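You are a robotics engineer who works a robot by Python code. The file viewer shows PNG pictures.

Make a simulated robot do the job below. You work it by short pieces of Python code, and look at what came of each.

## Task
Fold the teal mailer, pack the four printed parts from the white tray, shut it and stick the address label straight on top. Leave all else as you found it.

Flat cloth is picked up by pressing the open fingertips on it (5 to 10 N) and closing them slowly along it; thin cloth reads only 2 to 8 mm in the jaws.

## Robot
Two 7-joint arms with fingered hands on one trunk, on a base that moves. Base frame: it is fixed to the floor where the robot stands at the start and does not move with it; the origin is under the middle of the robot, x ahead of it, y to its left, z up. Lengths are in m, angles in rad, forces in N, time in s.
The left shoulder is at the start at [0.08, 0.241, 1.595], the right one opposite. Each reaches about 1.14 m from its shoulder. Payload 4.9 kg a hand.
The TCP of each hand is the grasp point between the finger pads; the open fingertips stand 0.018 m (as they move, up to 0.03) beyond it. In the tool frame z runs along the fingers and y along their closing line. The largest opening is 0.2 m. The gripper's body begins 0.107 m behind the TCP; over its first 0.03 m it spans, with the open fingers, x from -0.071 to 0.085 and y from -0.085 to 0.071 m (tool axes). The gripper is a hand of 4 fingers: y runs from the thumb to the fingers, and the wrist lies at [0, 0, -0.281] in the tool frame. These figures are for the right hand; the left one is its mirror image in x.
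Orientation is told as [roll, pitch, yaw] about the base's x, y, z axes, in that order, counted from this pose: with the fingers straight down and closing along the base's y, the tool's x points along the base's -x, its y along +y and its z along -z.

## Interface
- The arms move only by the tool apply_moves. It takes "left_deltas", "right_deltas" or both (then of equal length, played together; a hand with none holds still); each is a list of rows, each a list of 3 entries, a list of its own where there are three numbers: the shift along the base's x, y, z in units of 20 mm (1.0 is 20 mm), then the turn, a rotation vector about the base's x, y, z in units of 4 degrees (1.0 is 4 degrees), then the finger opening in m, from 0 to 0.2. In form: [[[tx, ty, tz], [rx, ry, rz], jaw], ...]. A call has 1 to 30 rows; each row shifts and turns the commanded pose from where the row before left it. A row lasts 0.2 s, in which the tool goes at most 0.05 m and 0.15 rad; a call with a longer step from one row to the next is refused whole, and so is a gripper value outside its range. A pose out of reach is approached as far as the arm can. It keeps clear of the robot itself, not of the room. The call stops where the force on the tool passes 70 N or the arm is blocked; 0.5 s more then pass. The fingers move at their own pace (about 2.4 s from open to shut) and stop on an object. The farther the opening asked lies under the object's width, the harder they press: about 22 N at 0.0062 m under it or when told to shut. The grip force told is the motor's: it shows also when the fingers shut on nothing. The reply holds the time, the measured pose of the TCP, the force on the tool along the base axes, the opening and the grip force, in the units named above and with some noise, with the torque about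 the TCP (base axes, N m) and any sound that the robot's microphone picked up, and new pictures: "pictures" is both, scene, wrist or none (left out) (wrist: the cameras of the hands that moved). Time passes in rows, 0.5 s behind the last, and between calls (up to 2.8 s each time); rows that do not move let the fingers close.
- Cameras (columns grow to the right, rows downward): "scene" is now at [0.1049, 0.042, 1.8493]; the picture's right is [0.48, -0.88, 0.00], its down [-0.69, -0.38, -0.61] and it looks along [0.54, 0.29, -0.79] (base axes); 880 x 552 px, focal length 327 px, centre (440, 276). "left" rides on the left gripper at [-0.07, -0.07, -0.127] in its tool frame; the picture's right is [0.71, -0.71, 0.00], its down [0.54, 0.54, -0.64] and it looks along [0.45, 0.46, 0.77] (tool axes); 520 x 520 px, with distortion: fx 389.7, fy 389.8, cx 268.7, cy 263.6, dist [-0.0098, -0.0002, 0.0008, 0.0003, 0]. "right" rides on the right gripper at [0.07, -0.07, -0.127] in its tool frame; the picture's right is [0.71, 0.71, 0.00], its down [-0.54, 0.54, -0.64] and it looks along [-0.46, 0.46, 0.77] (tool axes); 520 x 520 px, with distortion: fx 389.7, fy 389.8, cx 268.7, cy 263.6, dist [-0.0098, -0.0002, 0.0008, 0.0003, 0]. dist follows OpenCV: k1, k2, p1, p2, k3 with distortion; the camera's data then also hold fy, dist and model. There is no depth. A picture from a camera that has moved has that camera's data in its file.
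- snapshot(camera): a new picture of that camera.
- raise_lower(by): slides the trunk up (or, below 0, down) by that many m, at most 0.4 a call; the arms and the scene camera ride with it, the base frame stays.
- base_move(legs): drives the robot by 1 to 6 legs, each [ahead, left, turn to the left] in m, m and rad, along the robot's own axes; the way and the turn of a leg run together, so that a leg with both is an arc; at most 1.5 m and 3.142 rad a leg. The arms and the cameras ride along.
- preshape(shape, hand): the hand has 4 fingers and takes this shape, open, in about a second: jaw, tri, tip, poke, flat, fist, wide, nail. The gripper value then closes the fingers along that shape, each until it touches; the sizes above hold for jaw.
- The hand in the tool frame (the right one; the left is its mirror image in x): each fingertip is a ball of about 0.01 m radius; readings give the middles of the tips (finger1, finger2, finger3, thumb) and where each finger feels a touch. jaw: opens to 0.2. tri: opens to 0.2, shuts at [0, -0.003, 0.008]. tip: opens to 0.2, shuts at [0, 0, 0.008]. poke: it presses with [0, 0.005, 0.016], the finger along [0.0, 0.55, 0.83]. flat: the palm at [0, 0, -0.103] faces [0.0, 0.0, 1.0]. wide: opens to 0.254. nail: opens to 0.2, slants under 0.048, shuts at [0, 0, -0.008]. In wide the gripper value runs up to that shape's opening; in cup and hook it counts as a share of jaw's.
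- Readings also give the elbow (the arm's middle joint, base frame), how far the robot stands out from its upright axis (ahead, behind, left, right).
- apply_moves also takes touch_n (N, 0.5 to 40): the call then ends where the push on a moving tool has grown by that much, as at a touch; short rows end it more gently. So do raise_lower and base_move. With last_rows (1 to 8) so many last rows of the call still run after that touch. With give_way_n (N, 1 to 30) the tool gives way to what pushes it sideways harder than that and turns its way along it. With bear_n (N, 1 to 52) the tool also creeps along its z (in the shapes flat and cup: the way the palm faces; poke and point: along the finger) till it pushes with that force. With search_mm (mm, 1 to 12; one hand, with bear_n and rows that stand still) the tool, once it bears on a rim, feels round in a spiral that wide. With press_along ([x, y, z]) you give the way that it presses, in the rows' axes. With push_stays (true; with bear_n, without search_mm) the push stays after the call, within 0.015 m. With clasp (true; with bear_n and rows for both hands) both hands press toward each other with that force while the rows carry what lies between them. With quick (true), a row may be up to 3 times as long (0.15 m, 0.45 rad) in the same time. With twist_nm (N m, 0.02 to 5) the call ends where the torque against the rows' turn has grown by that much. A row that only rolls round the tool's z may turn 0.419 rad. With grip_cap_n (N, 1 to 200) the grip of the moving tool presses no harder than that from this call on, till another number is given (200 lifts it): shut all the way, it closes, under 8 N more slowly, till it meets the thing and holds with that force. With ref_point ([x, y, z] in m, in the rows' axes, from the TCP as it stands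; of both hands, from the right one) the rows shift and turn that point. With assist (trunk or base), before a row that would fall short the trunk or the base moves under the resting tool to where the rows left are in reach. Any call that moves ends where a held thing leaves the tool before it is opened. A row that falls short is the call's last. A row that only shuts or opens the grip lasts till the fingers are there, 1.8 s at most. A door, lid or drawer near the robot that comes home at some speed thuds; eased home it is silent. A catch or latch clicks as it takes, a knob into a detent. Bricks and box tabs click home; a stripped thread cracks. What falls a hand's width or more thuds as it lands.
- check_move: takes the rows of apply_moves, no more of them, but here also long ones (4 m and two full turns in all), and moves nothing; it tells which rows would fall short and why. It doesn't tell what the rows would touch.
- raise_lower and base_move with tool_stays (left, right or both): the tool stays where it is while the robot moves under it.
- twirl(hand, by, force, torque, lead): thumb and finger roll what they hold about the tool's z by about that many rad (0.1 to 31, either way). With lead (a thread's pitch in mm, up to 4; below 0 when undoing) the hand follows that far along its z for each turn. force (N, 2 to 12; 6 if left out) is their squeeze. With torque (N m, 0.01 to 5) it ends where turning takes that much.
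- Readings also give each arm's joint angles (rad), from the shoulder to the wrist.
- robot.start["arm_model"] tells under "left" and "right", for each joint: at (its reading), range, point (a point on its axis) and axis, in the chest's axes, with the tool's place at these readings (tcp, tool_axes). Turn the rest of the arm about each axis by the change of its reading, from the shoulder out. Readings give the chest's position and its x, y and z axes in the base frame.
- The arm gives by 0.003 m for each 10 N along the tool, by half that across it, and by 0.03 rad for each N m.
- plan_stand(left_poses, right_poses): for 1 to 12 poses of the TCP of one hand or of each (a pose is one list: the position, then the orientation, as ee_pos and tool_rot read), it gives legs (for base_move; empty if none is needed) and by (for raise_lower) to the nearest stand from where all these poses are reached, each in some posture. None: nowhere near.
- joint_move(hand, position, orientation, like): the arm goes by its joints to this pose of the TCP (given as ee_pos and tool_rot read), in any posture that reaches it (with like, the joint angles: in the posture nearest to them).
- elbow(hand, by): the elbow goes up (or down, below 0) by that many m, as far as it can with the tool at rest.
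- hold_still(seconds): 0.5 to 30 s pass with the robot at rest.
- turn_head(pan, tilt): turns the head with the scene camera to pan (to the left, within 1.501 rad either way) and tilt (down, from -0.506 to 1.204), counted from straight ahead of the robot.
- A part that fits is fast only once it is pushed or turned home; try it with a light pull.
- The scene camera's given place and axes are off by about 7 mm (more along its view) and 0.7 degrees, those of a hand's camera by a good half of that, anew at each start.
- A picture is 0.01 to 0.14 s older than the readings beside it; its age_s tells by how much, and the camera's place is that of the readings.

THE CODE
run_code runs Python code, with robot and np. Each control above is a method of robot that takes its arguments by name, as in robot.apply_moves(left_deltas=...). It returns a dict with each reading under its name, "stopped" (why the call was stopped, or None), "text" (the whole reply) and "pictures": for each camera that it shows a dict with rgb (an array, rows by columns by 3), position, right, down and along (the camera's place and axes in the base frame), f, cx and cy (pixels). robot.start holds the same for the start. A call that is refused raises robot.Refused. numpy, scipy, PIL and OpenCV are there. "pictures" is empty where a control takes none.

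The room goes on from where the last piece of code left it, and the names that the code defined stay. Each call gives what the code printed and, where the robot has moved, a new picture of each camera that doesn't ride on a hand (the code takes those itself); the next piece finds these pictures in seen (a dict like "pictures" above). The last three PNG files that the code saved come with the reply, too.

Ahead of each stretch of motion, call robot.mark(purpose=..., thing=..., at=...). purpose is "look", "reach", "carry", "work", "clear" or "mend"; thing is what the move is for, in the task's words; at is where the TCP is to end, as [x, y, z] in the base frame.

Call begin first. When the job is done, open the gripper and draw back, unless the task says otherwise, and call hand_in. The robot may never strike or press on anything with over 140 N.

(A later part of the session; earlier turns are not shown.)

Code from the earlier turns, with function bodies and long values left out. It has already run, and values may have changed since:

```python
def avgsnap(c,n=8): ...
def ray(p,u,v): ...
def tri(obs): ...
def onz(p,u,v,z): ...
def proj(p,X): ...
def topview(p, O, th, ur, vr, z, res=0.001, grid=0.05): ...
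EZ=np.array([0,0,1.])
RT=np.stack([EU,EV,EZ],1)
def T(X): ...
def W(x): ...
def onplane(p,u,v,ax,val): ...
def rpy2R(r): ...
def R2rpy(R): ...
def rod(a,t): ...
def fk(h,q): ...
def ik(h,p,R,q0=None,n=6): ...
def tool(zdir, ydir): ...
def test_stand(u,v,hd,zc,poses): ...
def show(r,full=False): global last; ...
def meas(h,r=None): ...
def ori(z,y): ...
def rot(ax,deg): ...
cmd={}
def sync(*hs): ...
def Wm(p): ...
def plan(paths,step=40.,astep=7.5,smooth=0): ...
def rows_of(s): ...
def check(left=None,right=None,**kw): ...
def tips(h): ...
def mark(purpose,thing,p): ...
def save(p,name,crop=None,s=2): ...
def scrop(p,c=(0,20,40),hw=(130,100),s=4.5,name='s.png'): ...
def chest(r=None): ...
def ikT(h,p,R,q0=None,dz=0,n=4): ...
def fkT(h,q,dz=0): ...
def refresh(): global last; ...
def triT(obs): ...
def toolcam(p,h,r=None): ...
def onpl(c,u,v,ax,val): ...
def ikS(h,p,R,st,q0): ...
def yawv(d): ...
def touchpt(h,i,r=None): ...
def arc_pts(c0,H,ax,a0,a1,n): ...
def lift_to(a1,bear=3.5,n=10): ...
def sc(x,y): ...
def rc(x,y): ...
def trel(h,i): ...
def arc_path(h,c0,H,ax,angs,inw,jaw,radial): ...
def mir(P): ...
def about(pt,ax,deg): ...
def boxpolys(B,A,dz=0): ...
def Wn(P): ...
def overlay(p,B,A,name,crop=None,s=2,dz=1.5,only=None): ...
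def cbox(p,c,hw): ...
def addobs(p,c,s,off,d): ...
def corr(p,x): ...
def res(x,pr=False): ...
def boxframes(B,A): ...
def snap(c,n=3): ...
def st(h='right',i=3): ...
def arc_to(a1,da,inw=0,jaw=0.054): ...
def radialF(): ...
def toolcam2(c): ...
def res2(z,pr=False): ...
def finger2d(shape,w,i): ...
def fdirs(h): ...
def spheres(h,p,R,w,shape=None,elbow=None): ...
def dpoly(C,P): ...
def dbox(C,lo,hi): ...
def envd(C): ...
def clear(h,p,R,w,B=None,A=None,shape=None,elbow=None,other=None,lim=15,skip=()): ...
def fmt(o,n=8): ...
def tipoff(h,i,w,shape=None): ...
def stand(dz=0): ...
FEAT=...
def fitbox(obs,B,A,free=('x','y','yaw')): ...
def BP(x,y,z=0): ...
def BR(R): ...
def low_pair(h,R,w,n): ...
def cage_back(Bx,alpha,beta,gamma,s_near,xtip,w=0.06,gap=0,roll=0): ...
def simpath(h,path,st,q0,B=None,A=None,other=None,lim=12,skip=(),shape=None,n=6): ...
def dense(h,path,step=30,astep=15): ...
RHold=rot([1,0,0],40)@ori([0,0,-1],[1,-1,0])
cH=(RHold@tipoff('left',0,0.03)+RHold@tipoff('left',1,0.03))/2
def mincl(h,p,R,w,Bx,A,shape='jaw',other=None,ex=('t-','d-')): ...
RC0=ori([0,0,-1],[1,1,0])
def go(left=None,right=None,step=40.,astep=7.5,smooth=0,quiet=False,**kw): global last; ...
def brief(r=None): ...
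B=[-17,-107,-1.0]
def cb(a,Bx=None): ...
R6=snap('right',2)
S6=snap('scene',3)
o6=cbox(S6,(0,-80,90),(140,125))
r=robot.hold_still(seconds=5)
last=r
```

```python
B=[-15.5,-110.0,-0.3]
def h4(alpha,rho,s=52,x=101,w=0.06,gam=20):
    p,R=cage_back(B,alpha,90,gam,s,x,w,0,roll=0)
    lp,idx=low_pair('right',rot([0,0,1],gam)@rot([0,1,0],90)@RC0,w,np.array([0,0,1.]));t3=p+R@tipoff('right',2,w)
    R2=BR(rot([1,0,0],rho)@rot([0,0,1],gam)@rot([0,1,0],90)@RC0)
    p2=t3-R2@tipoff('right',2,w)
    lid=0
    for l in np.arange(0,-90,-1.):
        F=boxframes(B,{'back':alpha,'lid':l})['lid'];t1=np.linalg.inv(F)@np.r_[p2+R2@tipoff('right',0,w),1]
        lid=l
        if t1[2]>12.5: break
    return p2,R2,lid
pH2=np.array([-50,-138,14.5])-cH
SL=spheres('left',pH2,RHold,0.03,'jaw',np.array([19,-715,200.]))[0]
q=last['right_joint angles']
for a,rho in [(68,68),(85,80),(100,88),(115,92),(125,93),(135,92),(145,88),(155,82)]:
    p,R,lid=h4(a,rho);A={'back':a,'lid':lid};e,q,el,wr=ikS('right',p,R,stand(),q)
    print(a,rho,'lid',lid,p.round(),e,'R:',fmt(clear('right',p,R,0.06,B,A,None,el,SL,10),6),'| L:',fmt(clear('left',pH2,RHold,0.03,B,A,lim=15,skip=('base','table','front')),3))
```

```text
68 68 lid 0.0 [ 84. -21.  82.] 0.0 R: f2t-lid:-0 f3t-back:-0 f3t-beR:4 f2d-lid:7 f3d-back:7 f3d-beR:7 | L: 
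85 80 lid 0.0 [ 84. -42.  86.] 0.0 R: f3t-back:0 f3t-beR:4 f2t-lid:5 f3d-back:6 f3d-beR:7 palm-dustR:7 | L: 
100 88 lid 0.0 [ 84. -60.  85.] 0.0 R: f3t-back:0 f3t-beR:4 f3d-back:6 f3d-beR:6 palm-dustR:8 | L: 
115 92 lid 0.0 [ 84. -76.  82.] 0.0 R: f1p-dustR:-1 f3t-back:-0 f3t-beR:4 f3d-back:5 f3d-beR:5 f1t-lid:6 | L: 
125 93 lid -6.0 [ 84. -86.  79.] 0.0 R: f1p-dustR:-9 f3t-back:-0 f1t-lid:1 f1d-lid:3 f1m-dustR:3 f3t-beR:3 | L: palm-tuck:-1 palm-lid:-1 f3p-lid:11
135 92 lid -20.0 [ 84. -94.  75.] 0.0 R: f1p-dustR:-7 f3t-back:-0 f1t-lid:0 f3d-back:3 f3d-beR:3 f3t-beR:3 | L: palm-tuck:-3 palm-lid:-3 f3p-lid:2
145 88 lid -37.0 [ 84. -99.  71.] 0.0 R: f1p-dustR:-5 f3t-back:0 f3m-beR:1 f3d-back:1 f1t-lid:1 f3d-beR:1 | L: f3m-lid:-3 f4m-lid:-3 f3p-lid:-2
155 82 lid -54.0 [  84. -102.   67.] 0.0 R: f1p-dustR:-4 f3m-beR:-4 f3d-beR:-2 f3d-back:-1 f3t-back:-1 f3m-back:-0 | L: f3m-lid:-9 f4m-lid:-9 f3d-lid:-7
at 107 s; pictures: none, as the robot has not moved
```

```python
def h4(alpha,rho,s=54,x=102,w=0.06,gam=15,be=96):
    F=boxframes(B,{'back':alpha})['back'];t3=(F@[x,74+s,-12.5,1])[:3]
    R2=BR(rot([1,0,0],rho)@rot([0,0,1],gam)@rot([0,1,0],be)@RC0);p2=t3-R2@tipoff('right',2,w);lid=0
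    for l in np.arange(0,-90,-1.):
        F=boxframes(B,{'back':alpha,'lid':l})['lid'];t1=np.linalg.inv(F)@np.r_[p2+R2@tipoff('right',0,w),1];lid=l
        if t1[2]>12.5: break
    return p2,R2,lid
pH2=np.array([-48,-142,14.5])-cH
SL=spheres('left',pH2,RHold,0.03,'jaw',np.array([19,-715,200.]))[0]
for gam,be in ((15,96),(12,90)):
  print(gam,be)
  for a,rho in [(68,66),(100,82),(115,83),(125,81),(135,77),(145,72)]:
    p,R,lid=h4(a,rho,gam=gam,be=be);A={'back':a,'lid':lid};e,q,el,wr=ikS('right',p,R,stand(),q)
    print(a,rho,'lid',lid,p.round(),e,'R:',fmt(clear('right',p,R,0.06,B,A,None,el,SL,10),6),'| L:',fmt(clear('left',pH2,RHold,0.03,B,A,lim=15,skip=('base','table','front')),3))
```

```text
15 96
68 66 lid 0.0 [ 90. -17.  85.] 0.0 R: f3t-back:0 f2t-lid:2 f3t-beR:4 f3d-back:7 f3d-beR:8 f3t-lid:9 | L: 
100 82 lid 0.0 [ 90. -56.  90.] 0.0 R: f3t-back:-0 f3t-beR:4 f1p-dustR:5 f3d-back:6 f3d-beR:6 f3t-lid:9 | L: 
115 83 lid -7.0 [ 90. -71.  89.] 0.0 R: f1p-dustR:-9 f3t-back:0 f1m-dustR:0 f1t-lid:0 f1d-lid:2 f1d-dustR:2 | L: 
125 81 lid -22.0 [ 90. -79.  87.] 0.0 R: f1p-dustR:-7 f3t-back:0 f1t-lid:0 f3d-back:2 f3d-beR:2 f3t-beR:2 | L: 
135 77 lid -38.0 [ 90. -86.  84.] 0.0 R: f1p-dustR:-6 f3m-beR:-1 f3t-back:0 f3d-back:0 f3d-beR:0 f1t-lid:1 | L: f3m-lid:14 f4m-lid:14
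145 72 lid -54.0 [ 90. -90.  79.] 0.0 R: f3m-beR:-5 f1p-dustR:-5 f3d-beR:-3 f3d-back:-3 f3p-beR:-2 f3m-back:-2 | L: f3m-lid:6 f4m-lid:7 f3d-lid:8
12 90
68 66 lid 0.0 [ 89. -19.  85.] 0.0 R: f3t-back:0 f2t-lid:2 f3t-beR:4 f3d-back:7 f3d-beR:7 f2t-dustR:7 | L: 
100 82 lid 0.0 [ 89. -58.  89.] 0.0 R: f3t-back:-0 f3t-beR:4 f3d-back:5 f3d-beR:5 f3m-beR:9 f3t-lid:9 | L: 
115 83 lid -7.0 [ 89. -73.  88.] 0.0 R: f3t-back:-0 f1p-dustR:0 f1t-lid:1 f3t-beR:3 f3d-back:3 f3d-beR:3 | L: 
125 81 lid -21.0 [ 89. -81.  86.] 0.0 R: f3t-back:-0 f1t-lid:0 f1p-dustR:1 f3d-back:1 f3d-beR:2 f3t-beR:2 | L: 
135 77 lid -38.0 [ 89. -87.  83.] 0.0 R: f3m-beR:-2 f3d-beR:-1 f3d-back:-1 f3t-back:-0 f3m-back:1 f3p-beR:1 | L: f3m-lid:14 f4m-lid:14
145 72 lid -53.0 [ 89. -91.  79.] 0.0 R: f3m-beR:-6 f3p-beR:-6 f3d-beR:-4 f3d-back:-3 f3m-back:-2 f3t-back:-1 | L: f3m-lid:6 f4m-lid:7 f3d-lid:7
at 107 s; pictures: none, as the robot has not moved
```

```python
H4=lambda a,rho:h4(a,rho,gam=12,be=92)[:2]+(0.06,)
mark('reach','floor of the teal mailer',pH2)
sync();pl=cmd['left'][0]
c1=cage_back(B,66,90,15,75,101)
r=go(left=[(pl+[0,0,9],RHold,0.03),(pH2+[0,0,7],RHold,0.03),(pH2+[0,0,-2],RHold,0.03,4)],right=[(None,),(c1[0],c1[1],0.06),H4(68,66)],step=20,quiet=True)
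r=go(left=[(None,)]*7,bear_n=26,press_along=[0,0,-1],push_stays=True)
mark('work','back wall of the teal mailer',H4(135,77)[0])
r=go(right=[H4(a,rho) for a,rho in [(76,71),(84,76),(92,80),(100,82),(108,83),(115,83),(122,82)]]+[(None,)]*4)
print(np.array(r['right_moment'])@RT,r['right_fingertips'])
R6=snap('right',2);S6=snap('scene',3);o6=cbox(S6,(0,-80,90),(140,125))
overlay(S6,B,{'back':122,'lid':-17},'s.png',o6,4);save(R6,'r.png',s=1.6)
```

```text
t=111.0 
 L p[ -47.2 -134.2   30.8] z[ 0.    0.64 -0.77] F[ 2.  -1.4 26.7] w0.0305 g0.1 el[   9. -725.  209.] touch [[-65.0, -145.0, 3.0], [-30.0, -146.0, 3.0], None, None]
 R p[ 89.1 -17.4  86.9] z[-0.98 -0.1  -0.18] F[-0.2  0.7 -0.2] w0.0595 g0.0 el[ 477. -385.  170.] touch [None, [73.0, 11.0, 103.0], None, None]
t=113.7 
 L p[ -47.5 -134.6   30.8] z[ 0.    0.64 -0.77] F[ 1.4 -1.5 26.9] w0.0305 g0.1 el[   9. -725.  209.] touch [[-65.0, -146.0, 3.0], [-30.0, -146.0, 3.0], None, None]
 R p[ 88.6 -77.4  88.9] z[-0.98 -0.05 -0.2 ] F[-0.7  6.   2.1] w0.0595 g0.2 el[ 497. -456.  178.] touch [None, None, [76.0, -58.0, 53.0], None]
[ 0.331   0.1033 -0.04  ] [[0.0401, -0.0002, 0.0079], [0.0001, 0.0399, 0.0086], [-0.0397, 0.0018, 0.0082], [0.0, -0.0396, 0.0079]]
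at 114 s; pictures: scene, s.png, r.png
```

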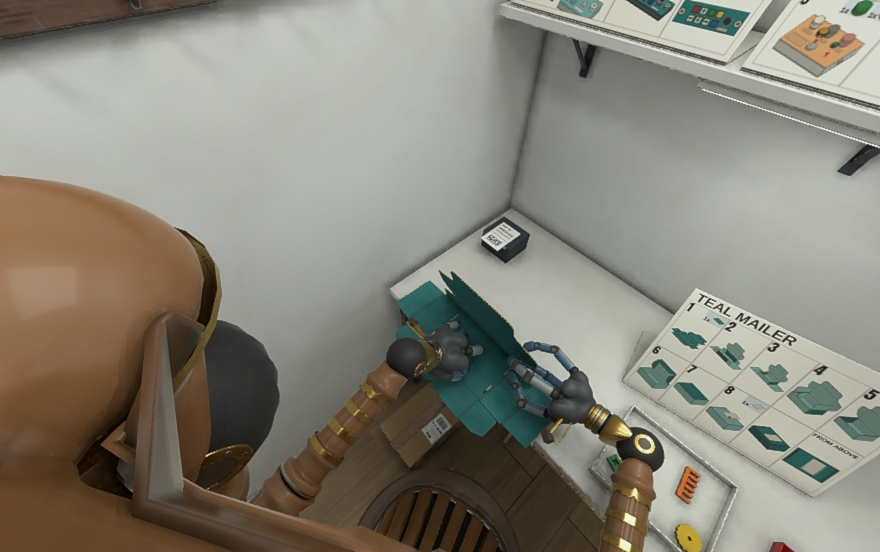

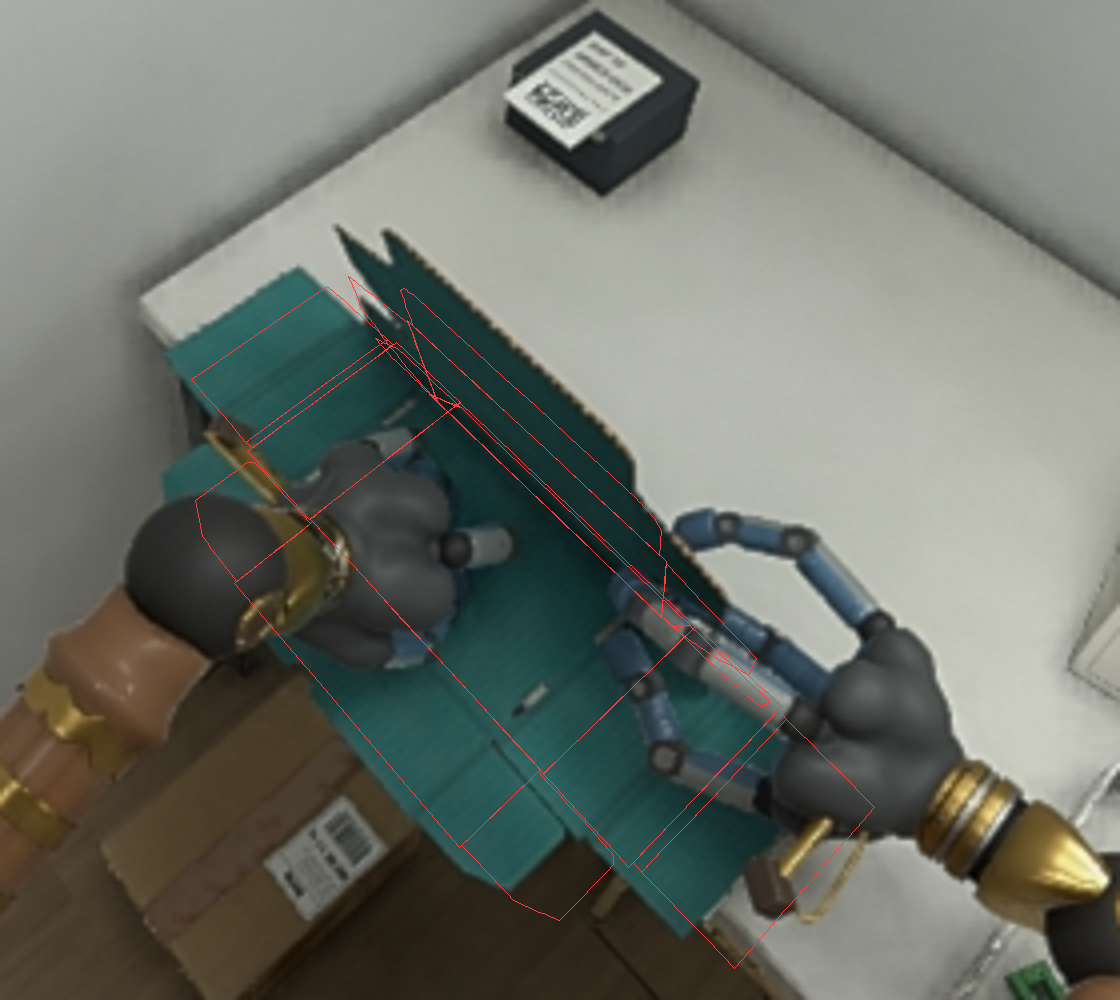

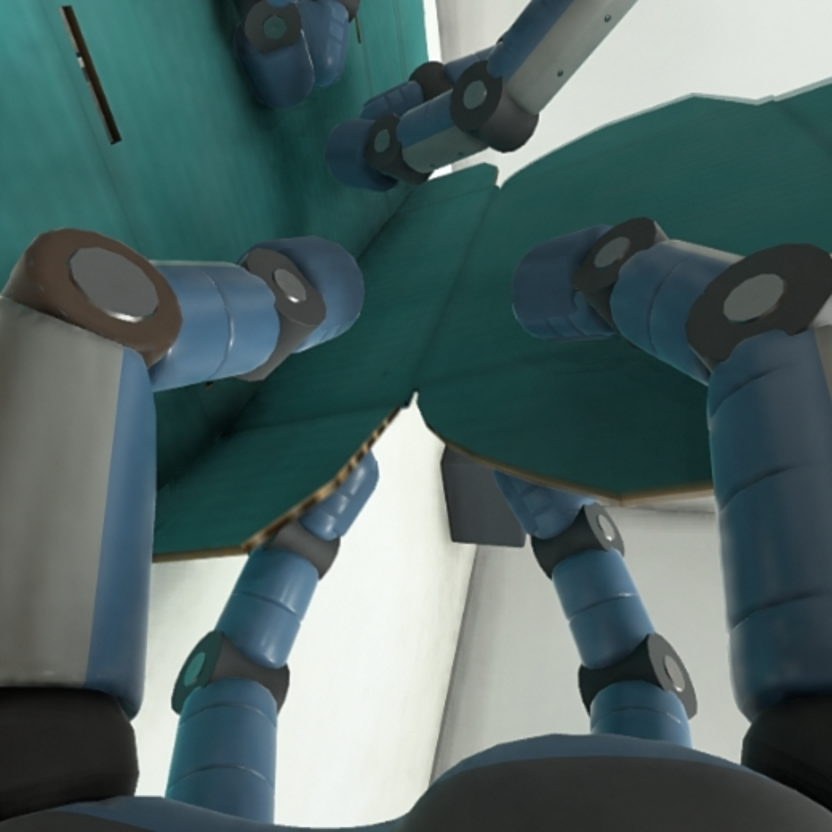

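```python
FEAT.update(beR2=('beR',155,140.7),beL2=('beL',-155,140.7),feR2=('feR',155,-140.7),feL2=('feL',-155,-140.7))
B2,A2=fitbox([(S6,o6,4,dict(dL=(336,226),iLb=(296,267),iLf=(165,357),iRf=(683,937),s1=(531,699),s4=(398,413),feR=(511,893),feR2=(468,873),oRf=(583,838))),(R6,(0,0),1.6,dict(s1=(91,74),nR=(415,393),nL=(499,186),beR=(243,548),dR2=(620,499),dL=(693,96),lL=(773,98),beL=(495,166)))],[-55,-115,-2],{'back':105},free=('x','y','yaw','back','lid','beR'))
overlay(S6,B2,A2,'s.png',o6,4)
```

```text
fit {'x': -47.5, 'y': -117.7, 'yaw': -1.1, 'back': 101.8, 'lid': 3.4, 'beR': 8.9} res px [0.5 0.9 0.8 1.2 0.9 0.3 2.  2.2 1.6 4.  4.5 3.8 0.8 3.6 3.4 6.7 9. ]
at 114 s; pictures: s.png
```

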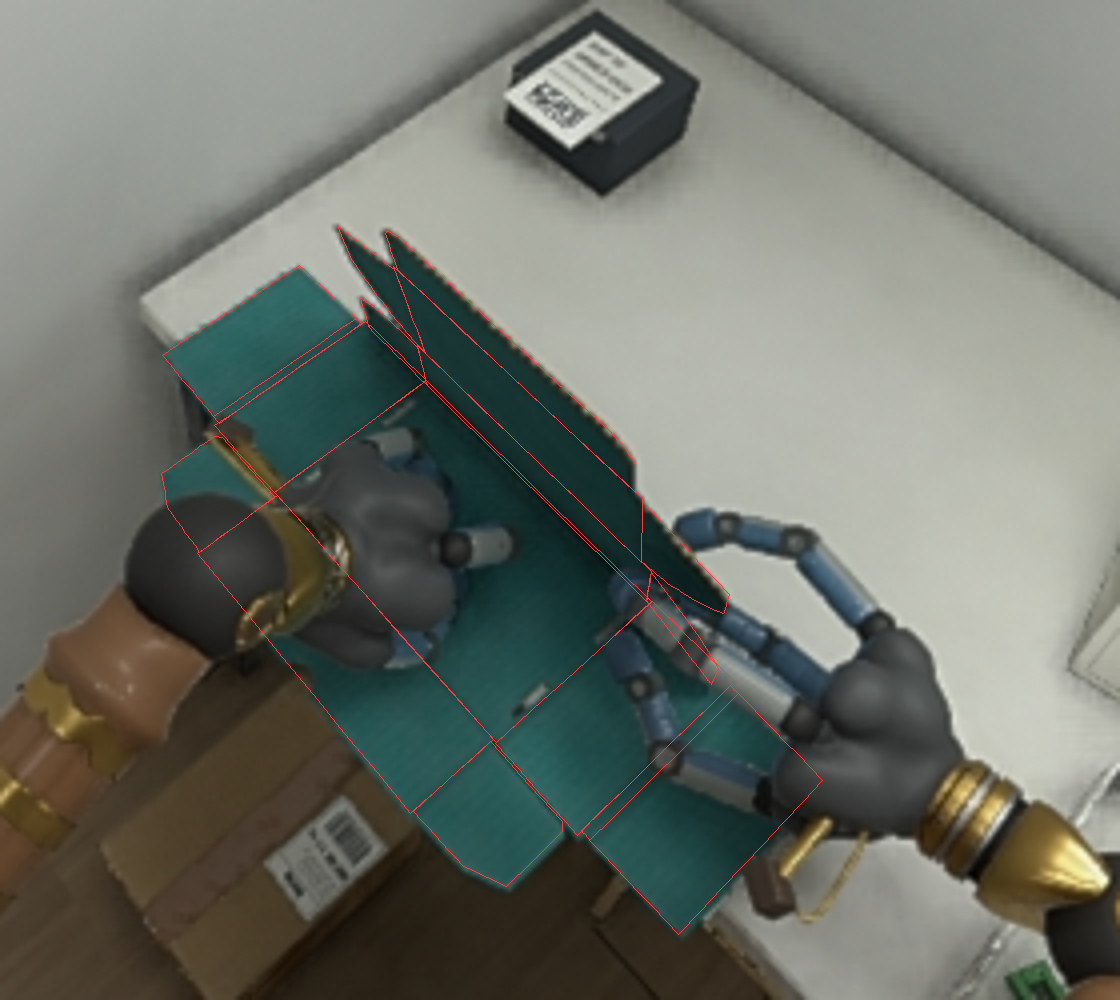

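```python
Bold=list(B);B=[-47.5,-117.7,-1.1]
pl,Rl=meas('left');SL=spheres('left',pl,Rl,0.03,'jaw',np.array([9,-725,209.]))[0]
for a,rho in [(122,82),(135,77),(145,72)]:
    p,R,lid=h4(a,rho,gam=12,be=92,x=104);A={'back':a,'lid':lid}
    print(a,rho,'lid',lid,p.round(),'R:',fmt(clear('right',p,R,0.06,B,A,None,None,SL,14),9),'| L:',fmt(clear('left',pl,Rl,0.03,B,A,lim=15,skip=('base','table','front')),3))
H4=lambda a,rho:h4(a,rho,gam=12,be=92,x=103)[:2]+(0.06,)
pr,Rr=cmd['right'][:2]
mark('mend','back wall of the teal mailer',H4(122,82)[0])
w0=H4(72,72)
r=go(right=[(w0[0]+[25,0,0],w0[1],0.06),w0]+[H4(a,rho) for a,rho in [(84,76),(96,81),(106,83),(115,83),(122,82)]]+[(None,)]*4,step=20)
print(np.array(r['right_moment'])@RT,r['right_fingertips'])
R6=snap('right',2);S6=snap('scene',3)
overlay(S6,B,{'back':120,'lid':-13},'s.png',o6,4);overlay(R6,B,{'back':120,'lid':-13},'r.png',s=1.6,only=('back','lid','dustR','beR','dustL'))
```

```text
122 82 lid -17.0 [ 60. -87.  87.] R: f1p-dustR:-1 f3t-back:-0 f1t-lid:1 f3t-beR:2 f3d-beR:2 f3d-back:2 f1t-dustR:3 f1d-lid:3 f3m-beR:3 | L: 
135 77 lid -38.0 [ 60. -96.  83.] R: f3m-beR:-2 f3d-beR:-1 f3d-back:-0 f3t-back:-0 f3t-beR:0 f1t-lid:1 f1p-dustR:1 f3p-beR:2 f3m-back:2 | L: f3m-lid:7 f4m-lid:8 f3m-back:8
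145 72 lid -53.0 [  60. -100.   79.] R: f3m-beR:-6 f3p-beR:-6 f3d-beR:-4 f3d-back:-3 f3t-back:-1 f3m-back:-1 f3t-beR:-1 f1t-lid:0 f1p-dustR:1 | L: f3m-lid:-1 f4m-lid:-0 f3d-lid:0
t=117.2 
 L p[ -48.9 -134.3   30.1] z[ 0.    0.64 -0.77] F[-0.2 -1.9 27. ] w0.0305 g0.1 el[   9. -725.  209.] touch [[-67.0, -145.0, 3.0], [-31.0, -145.0, 3.0], None, None]
 R p[ 57.  -85.8  87. ] z[-0.98 -0.03 -0.2 ] F[ 0.   5.5 -1. ] w0.0598 g0.2 el[ 500. -455.  176.] touch [[123.0, -114.0, 159.0], None, [53.0, -68.0, 52.0], None]
[ 0.3131  0.0772 -0.05  ] [[0.0399, 0.0003, 0.0074], [0.0001, 0.0399, 0.0086], [-0.0401, 0.001, 0.0082], [0.0, -0.0396, 0.0079]]
at 117 s; pictures: scene, s.png, r.png
```

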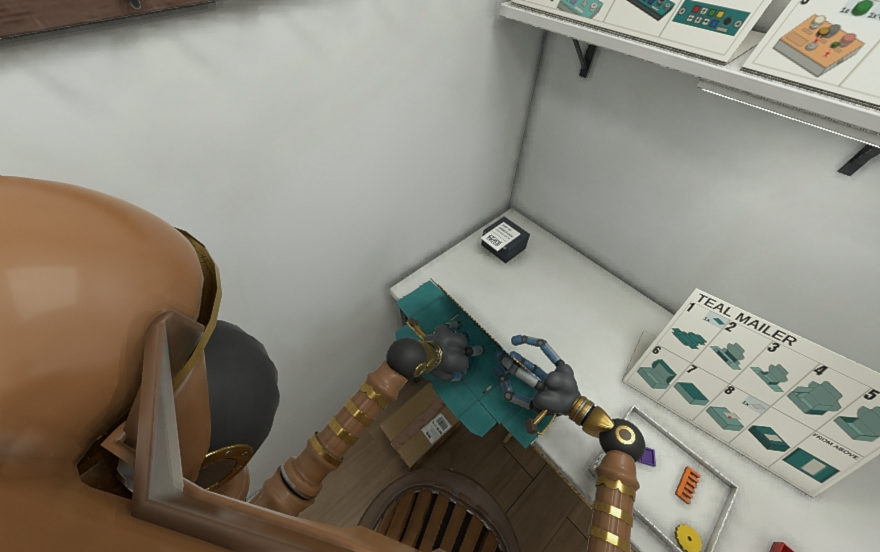

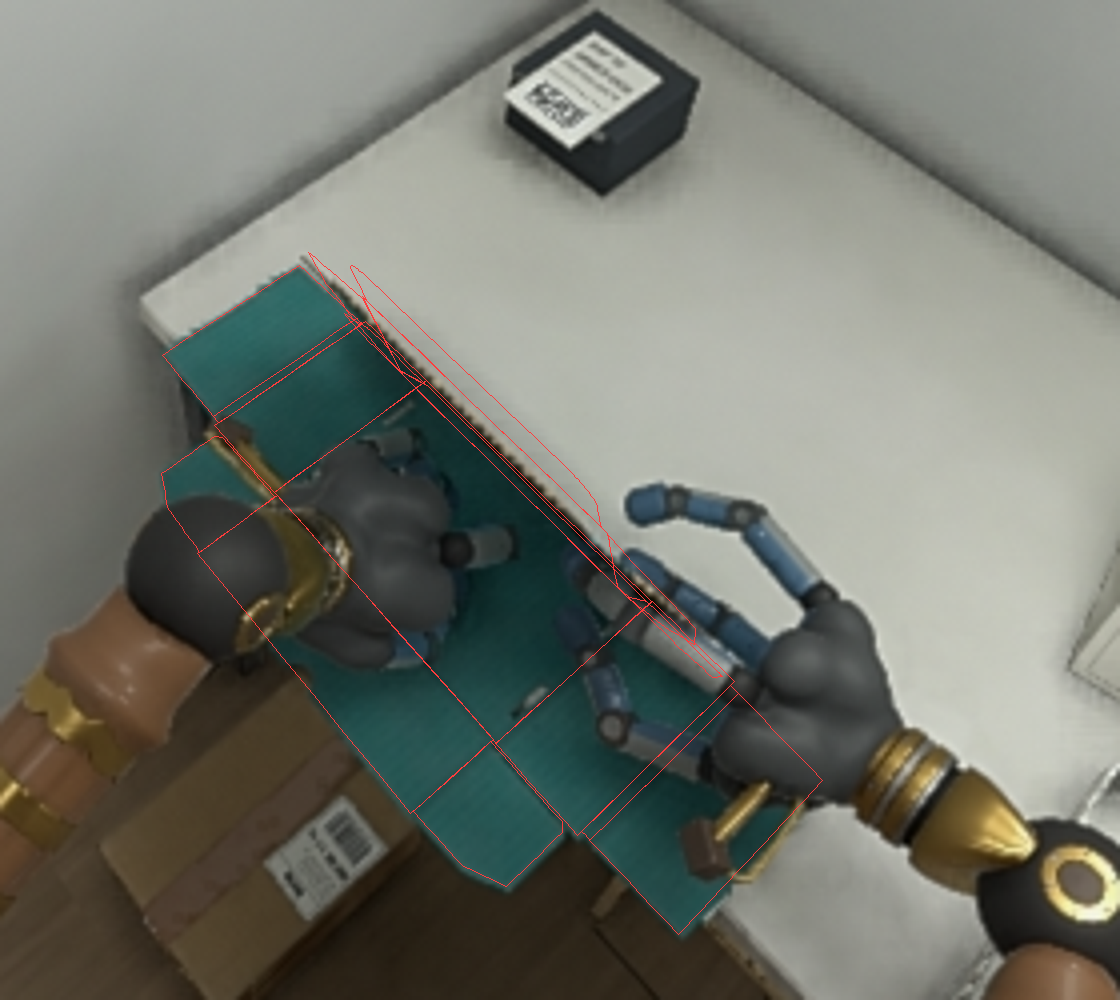

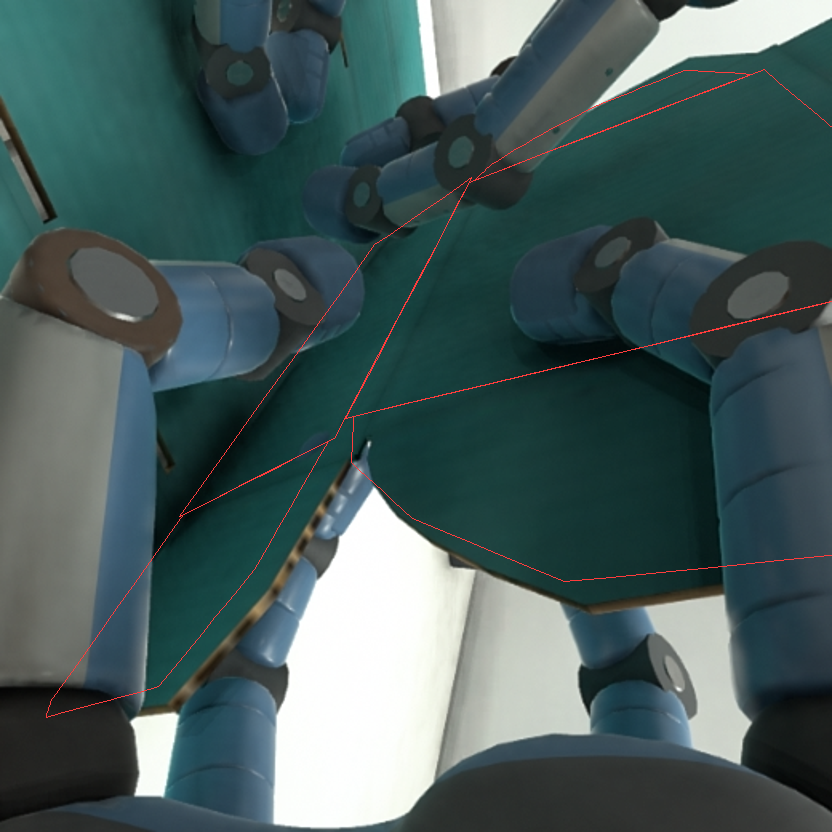

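```python
def Mback():
    F=np.array(last['right_mean force'])@RT;Mo=np.array(last['right_moment'])@RT;p=meas('right')[0]
    return F.round(2),round(float(Mo[0]+np.cross((p-BP(0,74,1))/1000,F)[0]),3)
r=robot.hold_still(seconds=2);last=r;print(Mback())
r=go(right=[H4(a,rho) for a,rho in [(127,80.5),(132,79),(137,77),(141,75)]]+[(None,)]*4)
print(Mback(),np.array(r['right_moment'])@RT,r['right_fingertips'])
r=robot.hold_still(seconds=3);last=r;print(Mback())
R6=snap('right',2);S6=snap('scene',3)
overlay(S6,B,{'back':135,'lid':-30},'s.png',o6,4);overlay(R6,B,{'back':135,'lid':-30},'r.png',s=1.6,only=('back','lid','dustR','beR','dustL'))
```

```text
(array([-0.37,  6.15, -0.93]), -0.186)
t=121.5 
 L p[ -48.9 -135.1   32.5] z[ 0.    0.64 -0.77] F[-0.3 -3.1 27.6] w0.0307 g0.0 el[   9. -725.  209.] touch [[-67.0, -146.0, 3.0], [-30.0, -147.0, 5.0], None, None]
 R p[ 58.  -96.4  83.6] z[-0.98 -0.06 -0.2 ] F[-0.4 10.6  3.8] w0.0593 g0.0 el[ 500. -456.  177.] touch [[45.0, -111.0, 117.0], None, [51.0, -80.0, 46.0], None]
  ! right off cmd by [-1.1  2.8  3.1] deg 1.8
(array([-0.43, 10.61,  3.82]), -0.16) [ 0.9176  0.009  -0.09  ] [[0.0396, -0.0008, 0.0074], [0.0001, 0.0399, 0.0086], [-0.0389, 0.0019, 0.0071], [0.0, -0.0396, 0.0079]]
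(array([-0.58, 10.93,  4.8 ]), -0.186)
at 125 s; pictures: scene, s.png, r.png
```

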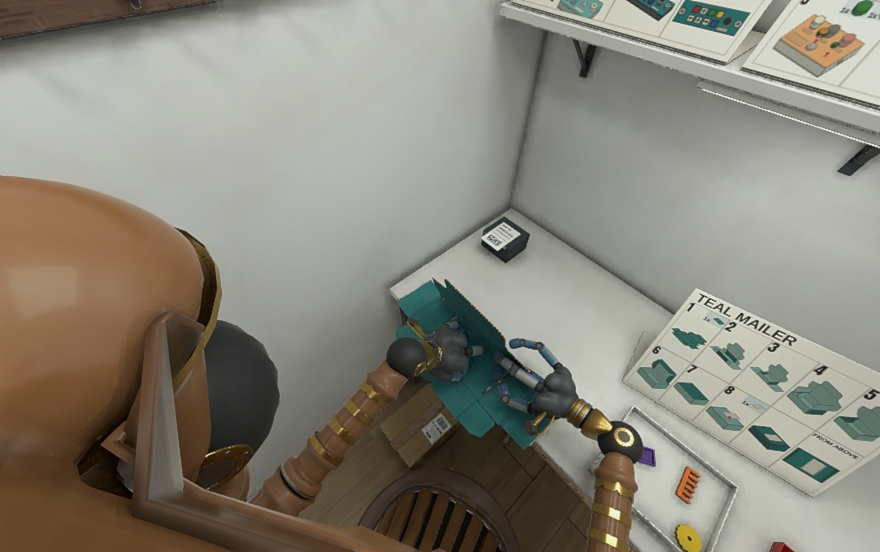

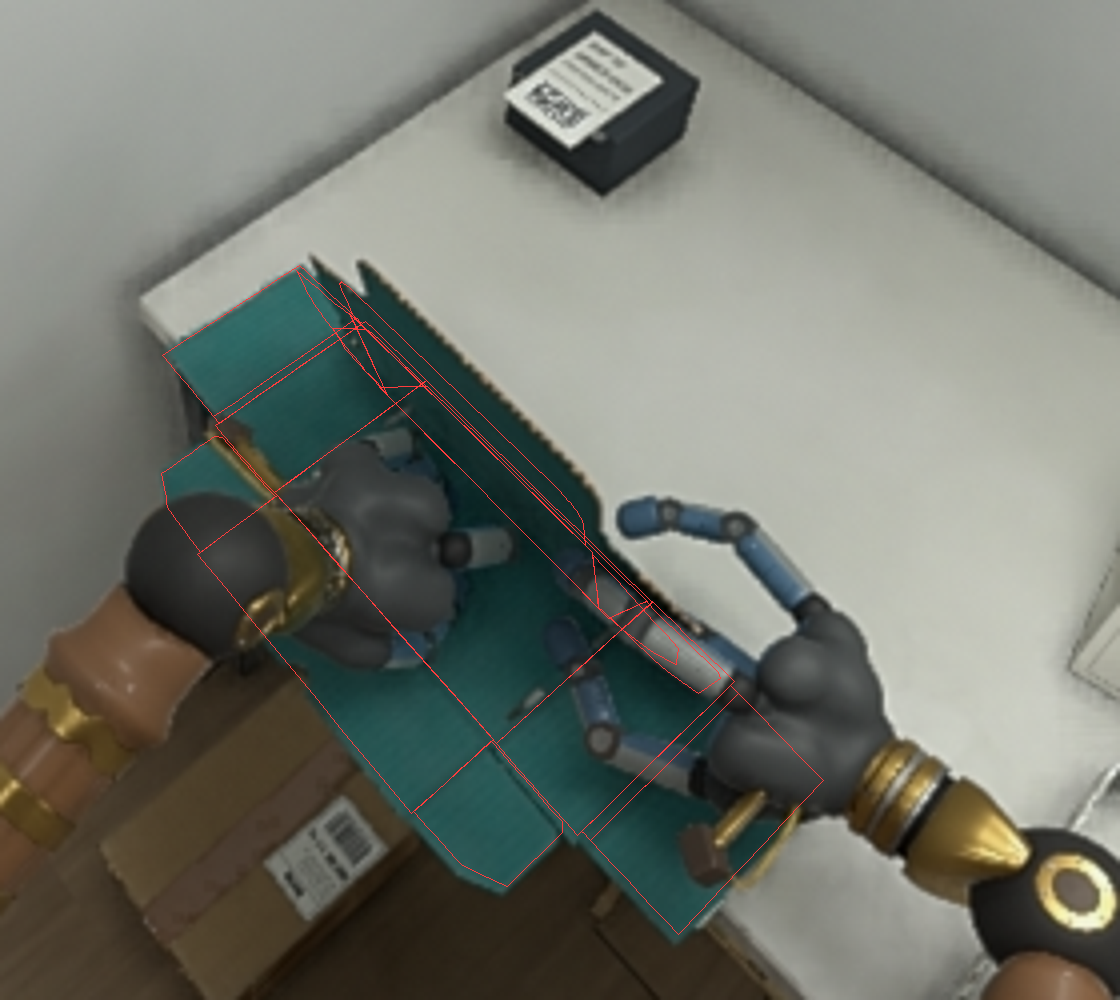

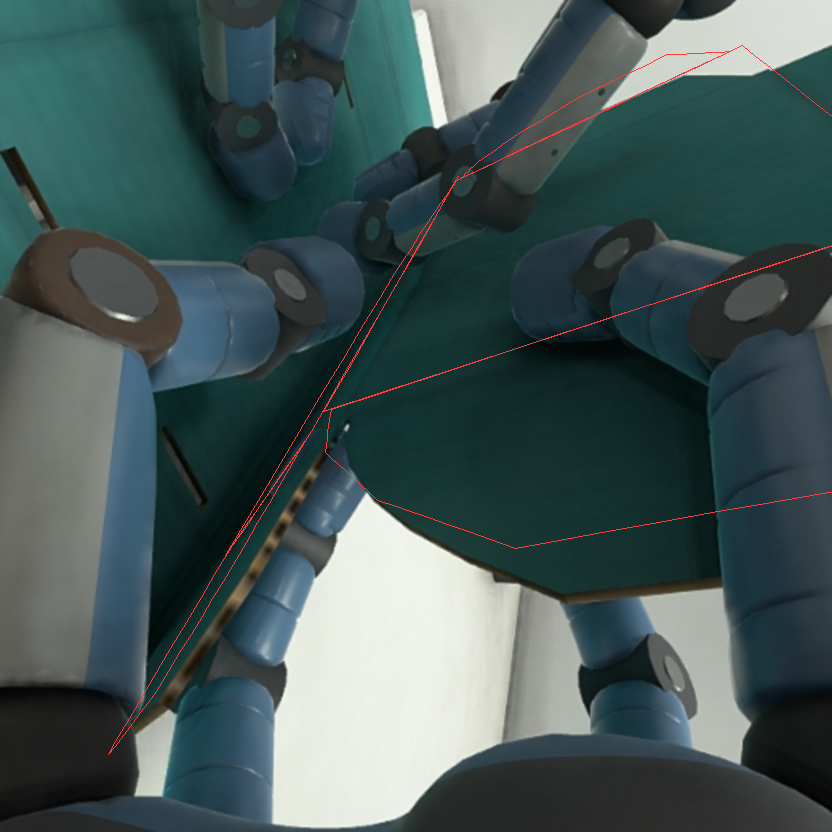

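```python
r=go(right=[H4(a,rho) for a,rho in [(146,74),(151,73)]]+[(None,)]*3)
print(Mback(),np.array(r['right_moment'])@RT)
R6=snap('right',1);overlay(R6,B,{'back':137,'lid':-38},'r0.png',s=1.6,only=('back','lid','dustR','beR','dustL'))
r=go(right=[H4(a,rho) for a,rho in [(138,77),(124,82),(110,84),(97,84),(85,84),(76,82)]]+[(None,)]*4)
print(Mback())
R6=snap('right',2);S6=snap('scene',3)
overlay(S6,B,{'back':85},'s.png',o6,4);overlay(R6,B,{'back':85},'r.png',s=1.6,only=('back','lid','dustR','beR','dustL'))
```

```text
t=126.0 
 L p[ -47.7 -136.6   30.9] z[ 0.    0.64 -0.77] F[-0.2 -6.2 24.9] w0.0305 g0.1 el[   9. -725.  209.] touch [[-66.0, -148.0, 3.0], [-28.0, -148.0, 3.0], None, None]
 R p[ 57.2 -99.6  81.4] z[-0.98 -0.07 -0.2 ] F[ 0.2 14.1 11.2] w0.0590 g0.1 el[ 502. -456.  180.] touch [[44.0, -112.0, 114.0], None, [74.0, -76.0, 29.0], None]
  ! right off cmd by [-1.8  5.4  6.8] deg 2.9
(array([ 0.23, 14.07, 11.23]), -0.343) [ 1.4164 -0.3203  0.23  ]
t=128.5 
 L p[ -47.4 -136.3   31.1] z[ 0.    0.64 -0.77] F[ 0.  -5.1 26.7] w0.0301 g0.0 el[   9. -725.  209.] touch [[-67.0, -148.0, 3.0], [-28.0, -147.0, 3.0], None, None]
 R p[ 60.5 -44.6  86.3] z[-0.98 -0.04 -0.2 ] F[-0.1  0.3  0. ] w0.0592 g0.0 el[ 487. -418.  169.] touch [None, [46.0, -22.0, 111.0], None, None]
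(array([-0.11,  0.3 ,  0.01]), -0.033)
at 129 s; pictures: scene, r0.png, s.png, r.png
```

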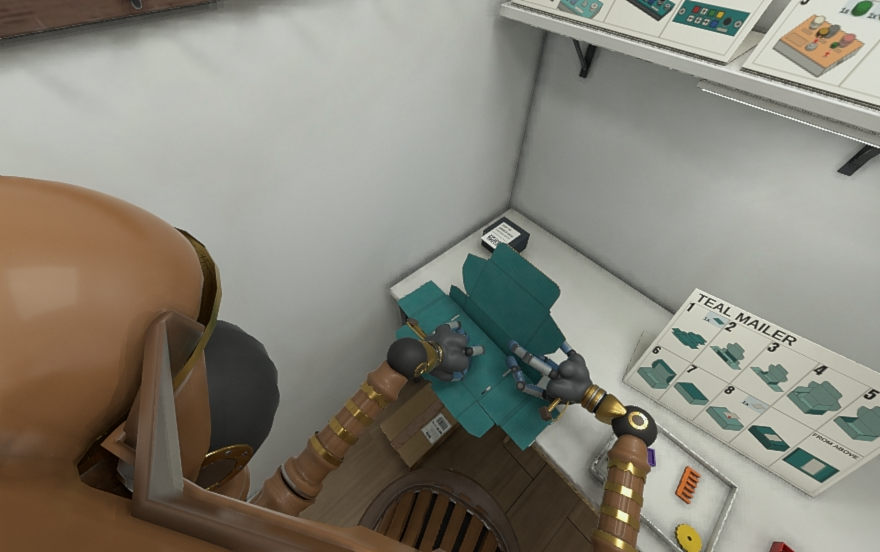

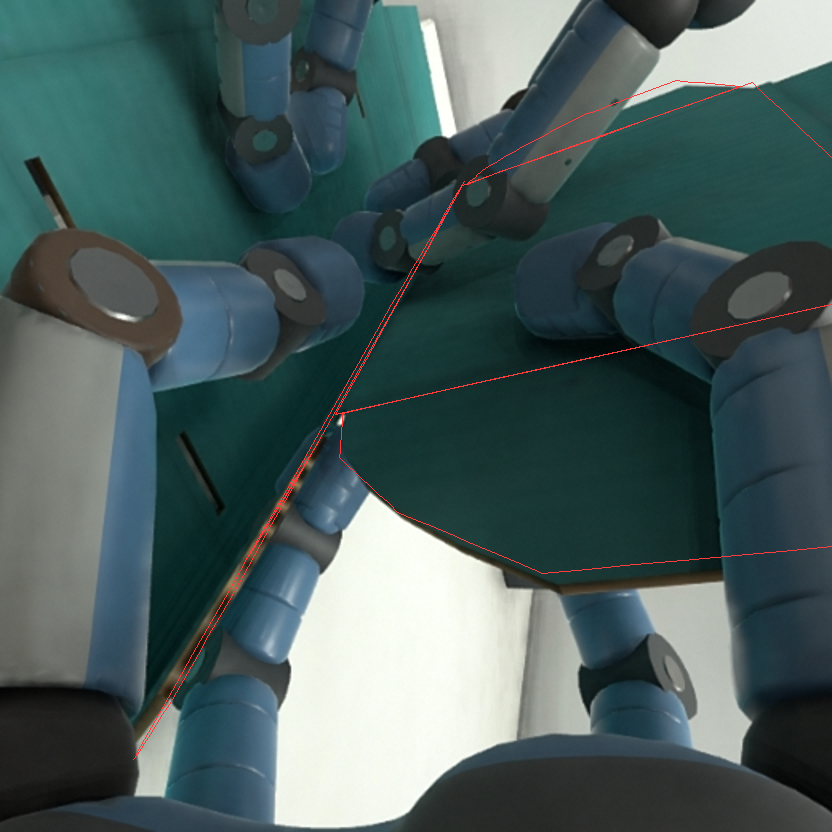

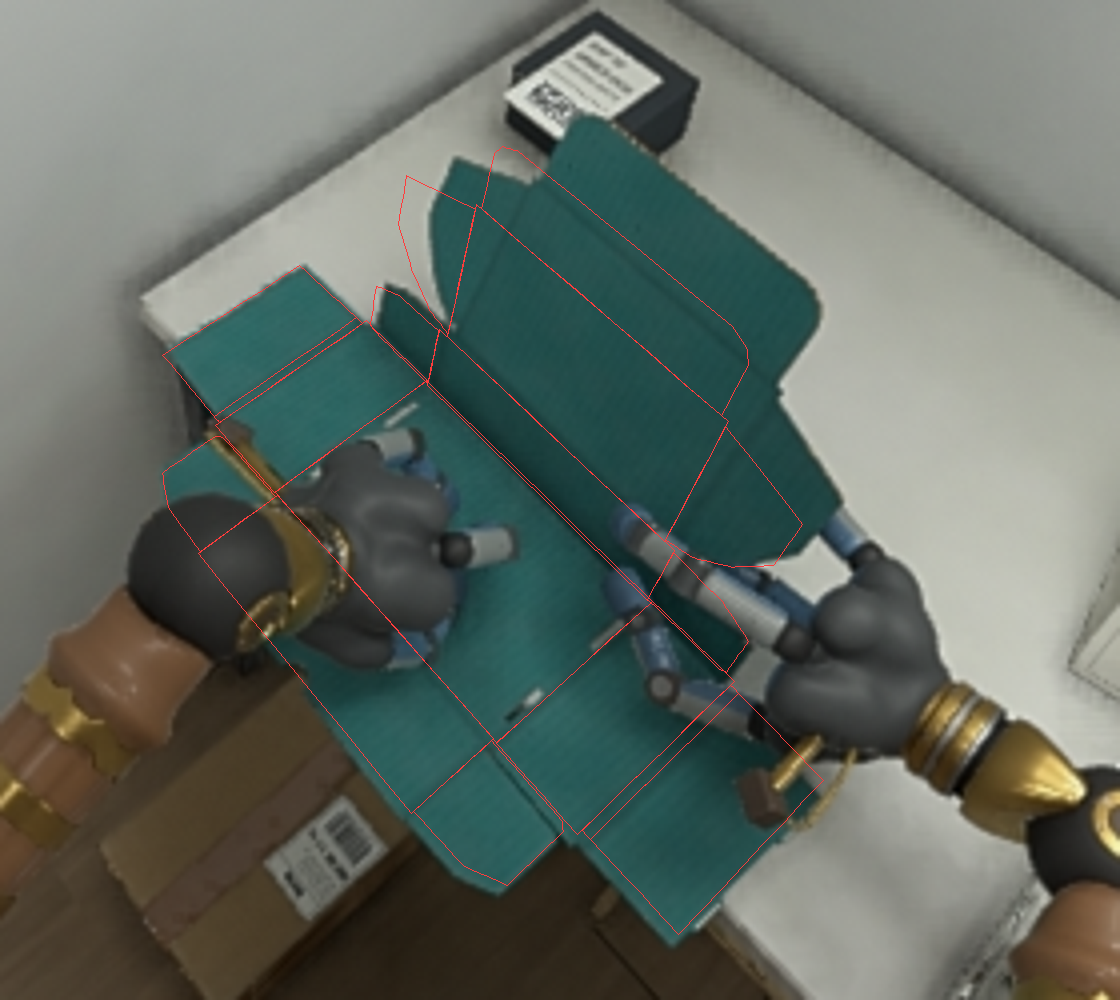

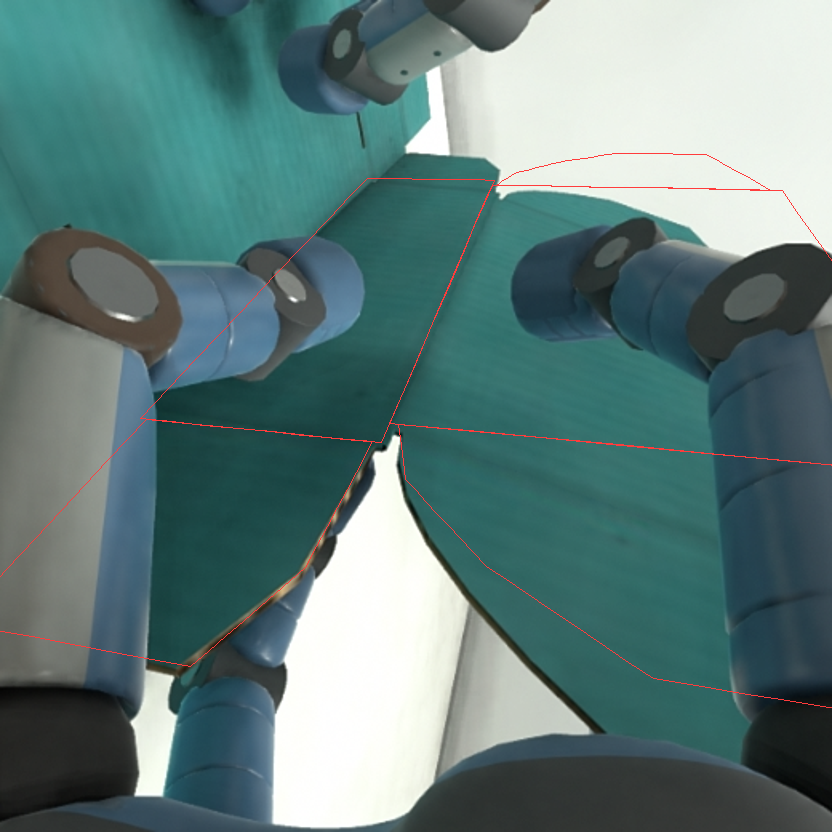

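```python
B,A=fitbox([(S6,o6,4,dict(dL=(456,157),dR=(843,500),lR=(783,393),lL=(533,178),iLb=(306,265),iLf=(167,353),iRf=(673,946),s1=(523,704),s4=(402,416),feR=(499,893),feR2=(457,872),oRf=(574,843),beL=(386,285))),(R6,(0,0),1.6,dict(nR=(398,435),nL=(499,198),beR=(180,674),beR2=(304,577),beL=(486,158)))],B,{'back':83,'lid':-14},free=('x','y','yaw','back','lid'))
def ear_push(h,ear,ang,R,fi,w,A,rad=55,hgt=38,gap=0):
    s=1 if ear[-1]=='R' else -1;f=1 if ear[0]=='b' else -1
    F=boxframes(B,{**A,ear:ang})[ear];t=(F@[s*(112.5+rad),f*(74+hgt),-12.5-gap,1])[:3]
    return (t-R@tipoff(h,fi,w),R,w)
A0={'back':79,'lid':-16}
pl,Rl=meas('left');SL=spheres('left',pl,Rl,0.03,'jaw',np.array([9,-725,209.]))[0]
RE=BR(rot([1,0,0],86)@rot([0,0,1],22)@rot([0,1,0],90)@RC0)
for w in (0.05,):
  for a in (0,20,45,70,90,115,135):
    p,R,_=ear_push('right','beR',a,RE,2,w,A0,hgt=34);print(w,a,p.round(),fmt(clear('right',p,R,w,B,{**A0,'beR':a},None,None,SL,12),7))
RP=BR(rot([0,1,0],15)@ori([0,0,-1],[-1,1,0]));print(RP@np.array([1,-1,0]),RE@np.array([1,-1,0]))
cP=sum(low_pair('right',RP,0.015,EZ)[0])/2;pP=BP(42,33,14.5)-cP
print(pP,fmt(clear('right',pP,RP,0.015,B,{**A0,'beR':80,'front':135},lim=20,skip=('table',))),ikS('right',pP,RP,stand(),last['right_joint angles']))
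```

```text
fit {'x': -46.9, 'y': -118.6, 'yaw': -2.2, 'back': 81.8, 'lid': -15.8} res px [0.2 0.6 0.9 0.6 0.2 0.4 1.3 0.5 1.1 1.2 1.3 1.2 0.5 5.9 3.4 0.2 2.8 3.5]
0.05 0 [122. -55.  60.] f3t-beR:-0 f2m-dustR:0 f2d-dustR:1 f2t-beR:2 f2t-dustR:3 f3d-beR:7 f2p-dustR:12
0.05 20 [122. -75.  63.] f3t-beR:-0 f2t-beR:0 f2m-dustR:3 f2d-dustR:6 f3d-beR:10 f2t-dustR:11 f2d-beR:12
0.05 45 [113. -97.  68.] f3t-beR:-0 f2t-beR:2 f2d-beR:11
0.05 70 [  95. -113.   71.] f3t-beR:-0 f2t-beR:5 f2d-beR:12
0.05 90 [  76. -120.   73.] f3t-beR:0 f2t-beR:8 f3d-beR:10
0.05 115 [  52. -119.   73.] f3t-beR:-0 f3d-beR:6 f2t-beR:10 f3m-beR:12
0.05 135 [  34. -111.   71.] f1t-hand:-4 f3t-beR:-0 f3d-beR:2 f1d-hand:2 f3m-beR:3 f1m-hand:8
[-0.0555 -1.4131  0.    ] [-0.0553 -1.4097  0.0987]
[-13.4717 -86.927   25.437 ] f3p-back:-2 f3m-back:-0 f3t-base:1 f4t-base:1 f3p-lid:2 f2p-lid:3 f2p-back:3 f2m-back:3 (np.float64(0.0), array([-0.31,  0.15, -0.33,  1.81,  0.18, -1.73,  0.31]), array([ 397., -300.,  180.]), array([ 59., -90., 297.]))
at 129 s; pictures: none, as the robot has not moved
```

```python
w=0.035
PE=[ear_push('right','beR',0,RE,2,w,A0,rad=57,hgt=30,gap=3)]+[ear_push('right','beR',a,RE,2,w,A0,rad=56,hgt=30) for a in (15,30,45,60,75,90,105,120,135)]
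print([fmt(clear('right',*PE[i],B,{**A0,'beR':a},None,None,SL,8),5) for i,a in ((0,0),(1,15),(4,60),(9,135))])
pr,Rr=cmd['right'][:2]
mark('reach','right back ear of the teal mailer',PE[0][0])
r=go(right=[(pr+[35,2,-6],Rr,0.05),PE[0]],step=16,quiet=True)
mark('work','right back ear of the teal mailer',PE[-1][0])
r=go(right=PE[1:]+[(None,)]*2)
R6=snap('right',2);S6=snap('scene',3)
overlay(S6,B,{**A0,'beR':135},'s.png',o6,4);overlay(R6,B,{**A0,'beR':135},'r.png',s=1.6,only=('back','beR'))
```

```text
['f2t-beR:-1 f3t-beR:3 f2d-beR:7 f3m-table:8', 'f2t-beR:-8 f3t-beR:-0 f2d-beR:3', 'f2t-beR:-8 f3t-beR:-0 f2d-beR:0', 'f2t-beR:-0 f3t-beR:-0 f3d-beR:2 f3m-beR:3 f1t-hand:4']
t=131.1 stopped in row 2 (right hand): the held thing left the tool; the commanded 
 L p[ -49.4 -136.9   30.1] z[-0.    0.64 -0.77] F[-0.2 -3.8 25.7] w0.0298 g0.0 el[   9. -725.  209.] touch [[-68.0, -147.0, 3.0], [-31.0, -147.0, 1.0], None, None]
 R p[126.2 -50.2  52.1] z[-0.93  0.01 -0.37] F[ 0.7  0.4 -0.3] w0.0340 g0.1 el[ 500. -451.  174.] touch [None, [109.0, -35.0, 69.0], None, None]
at 131 s; pictures: scene, s.png, r.png
```

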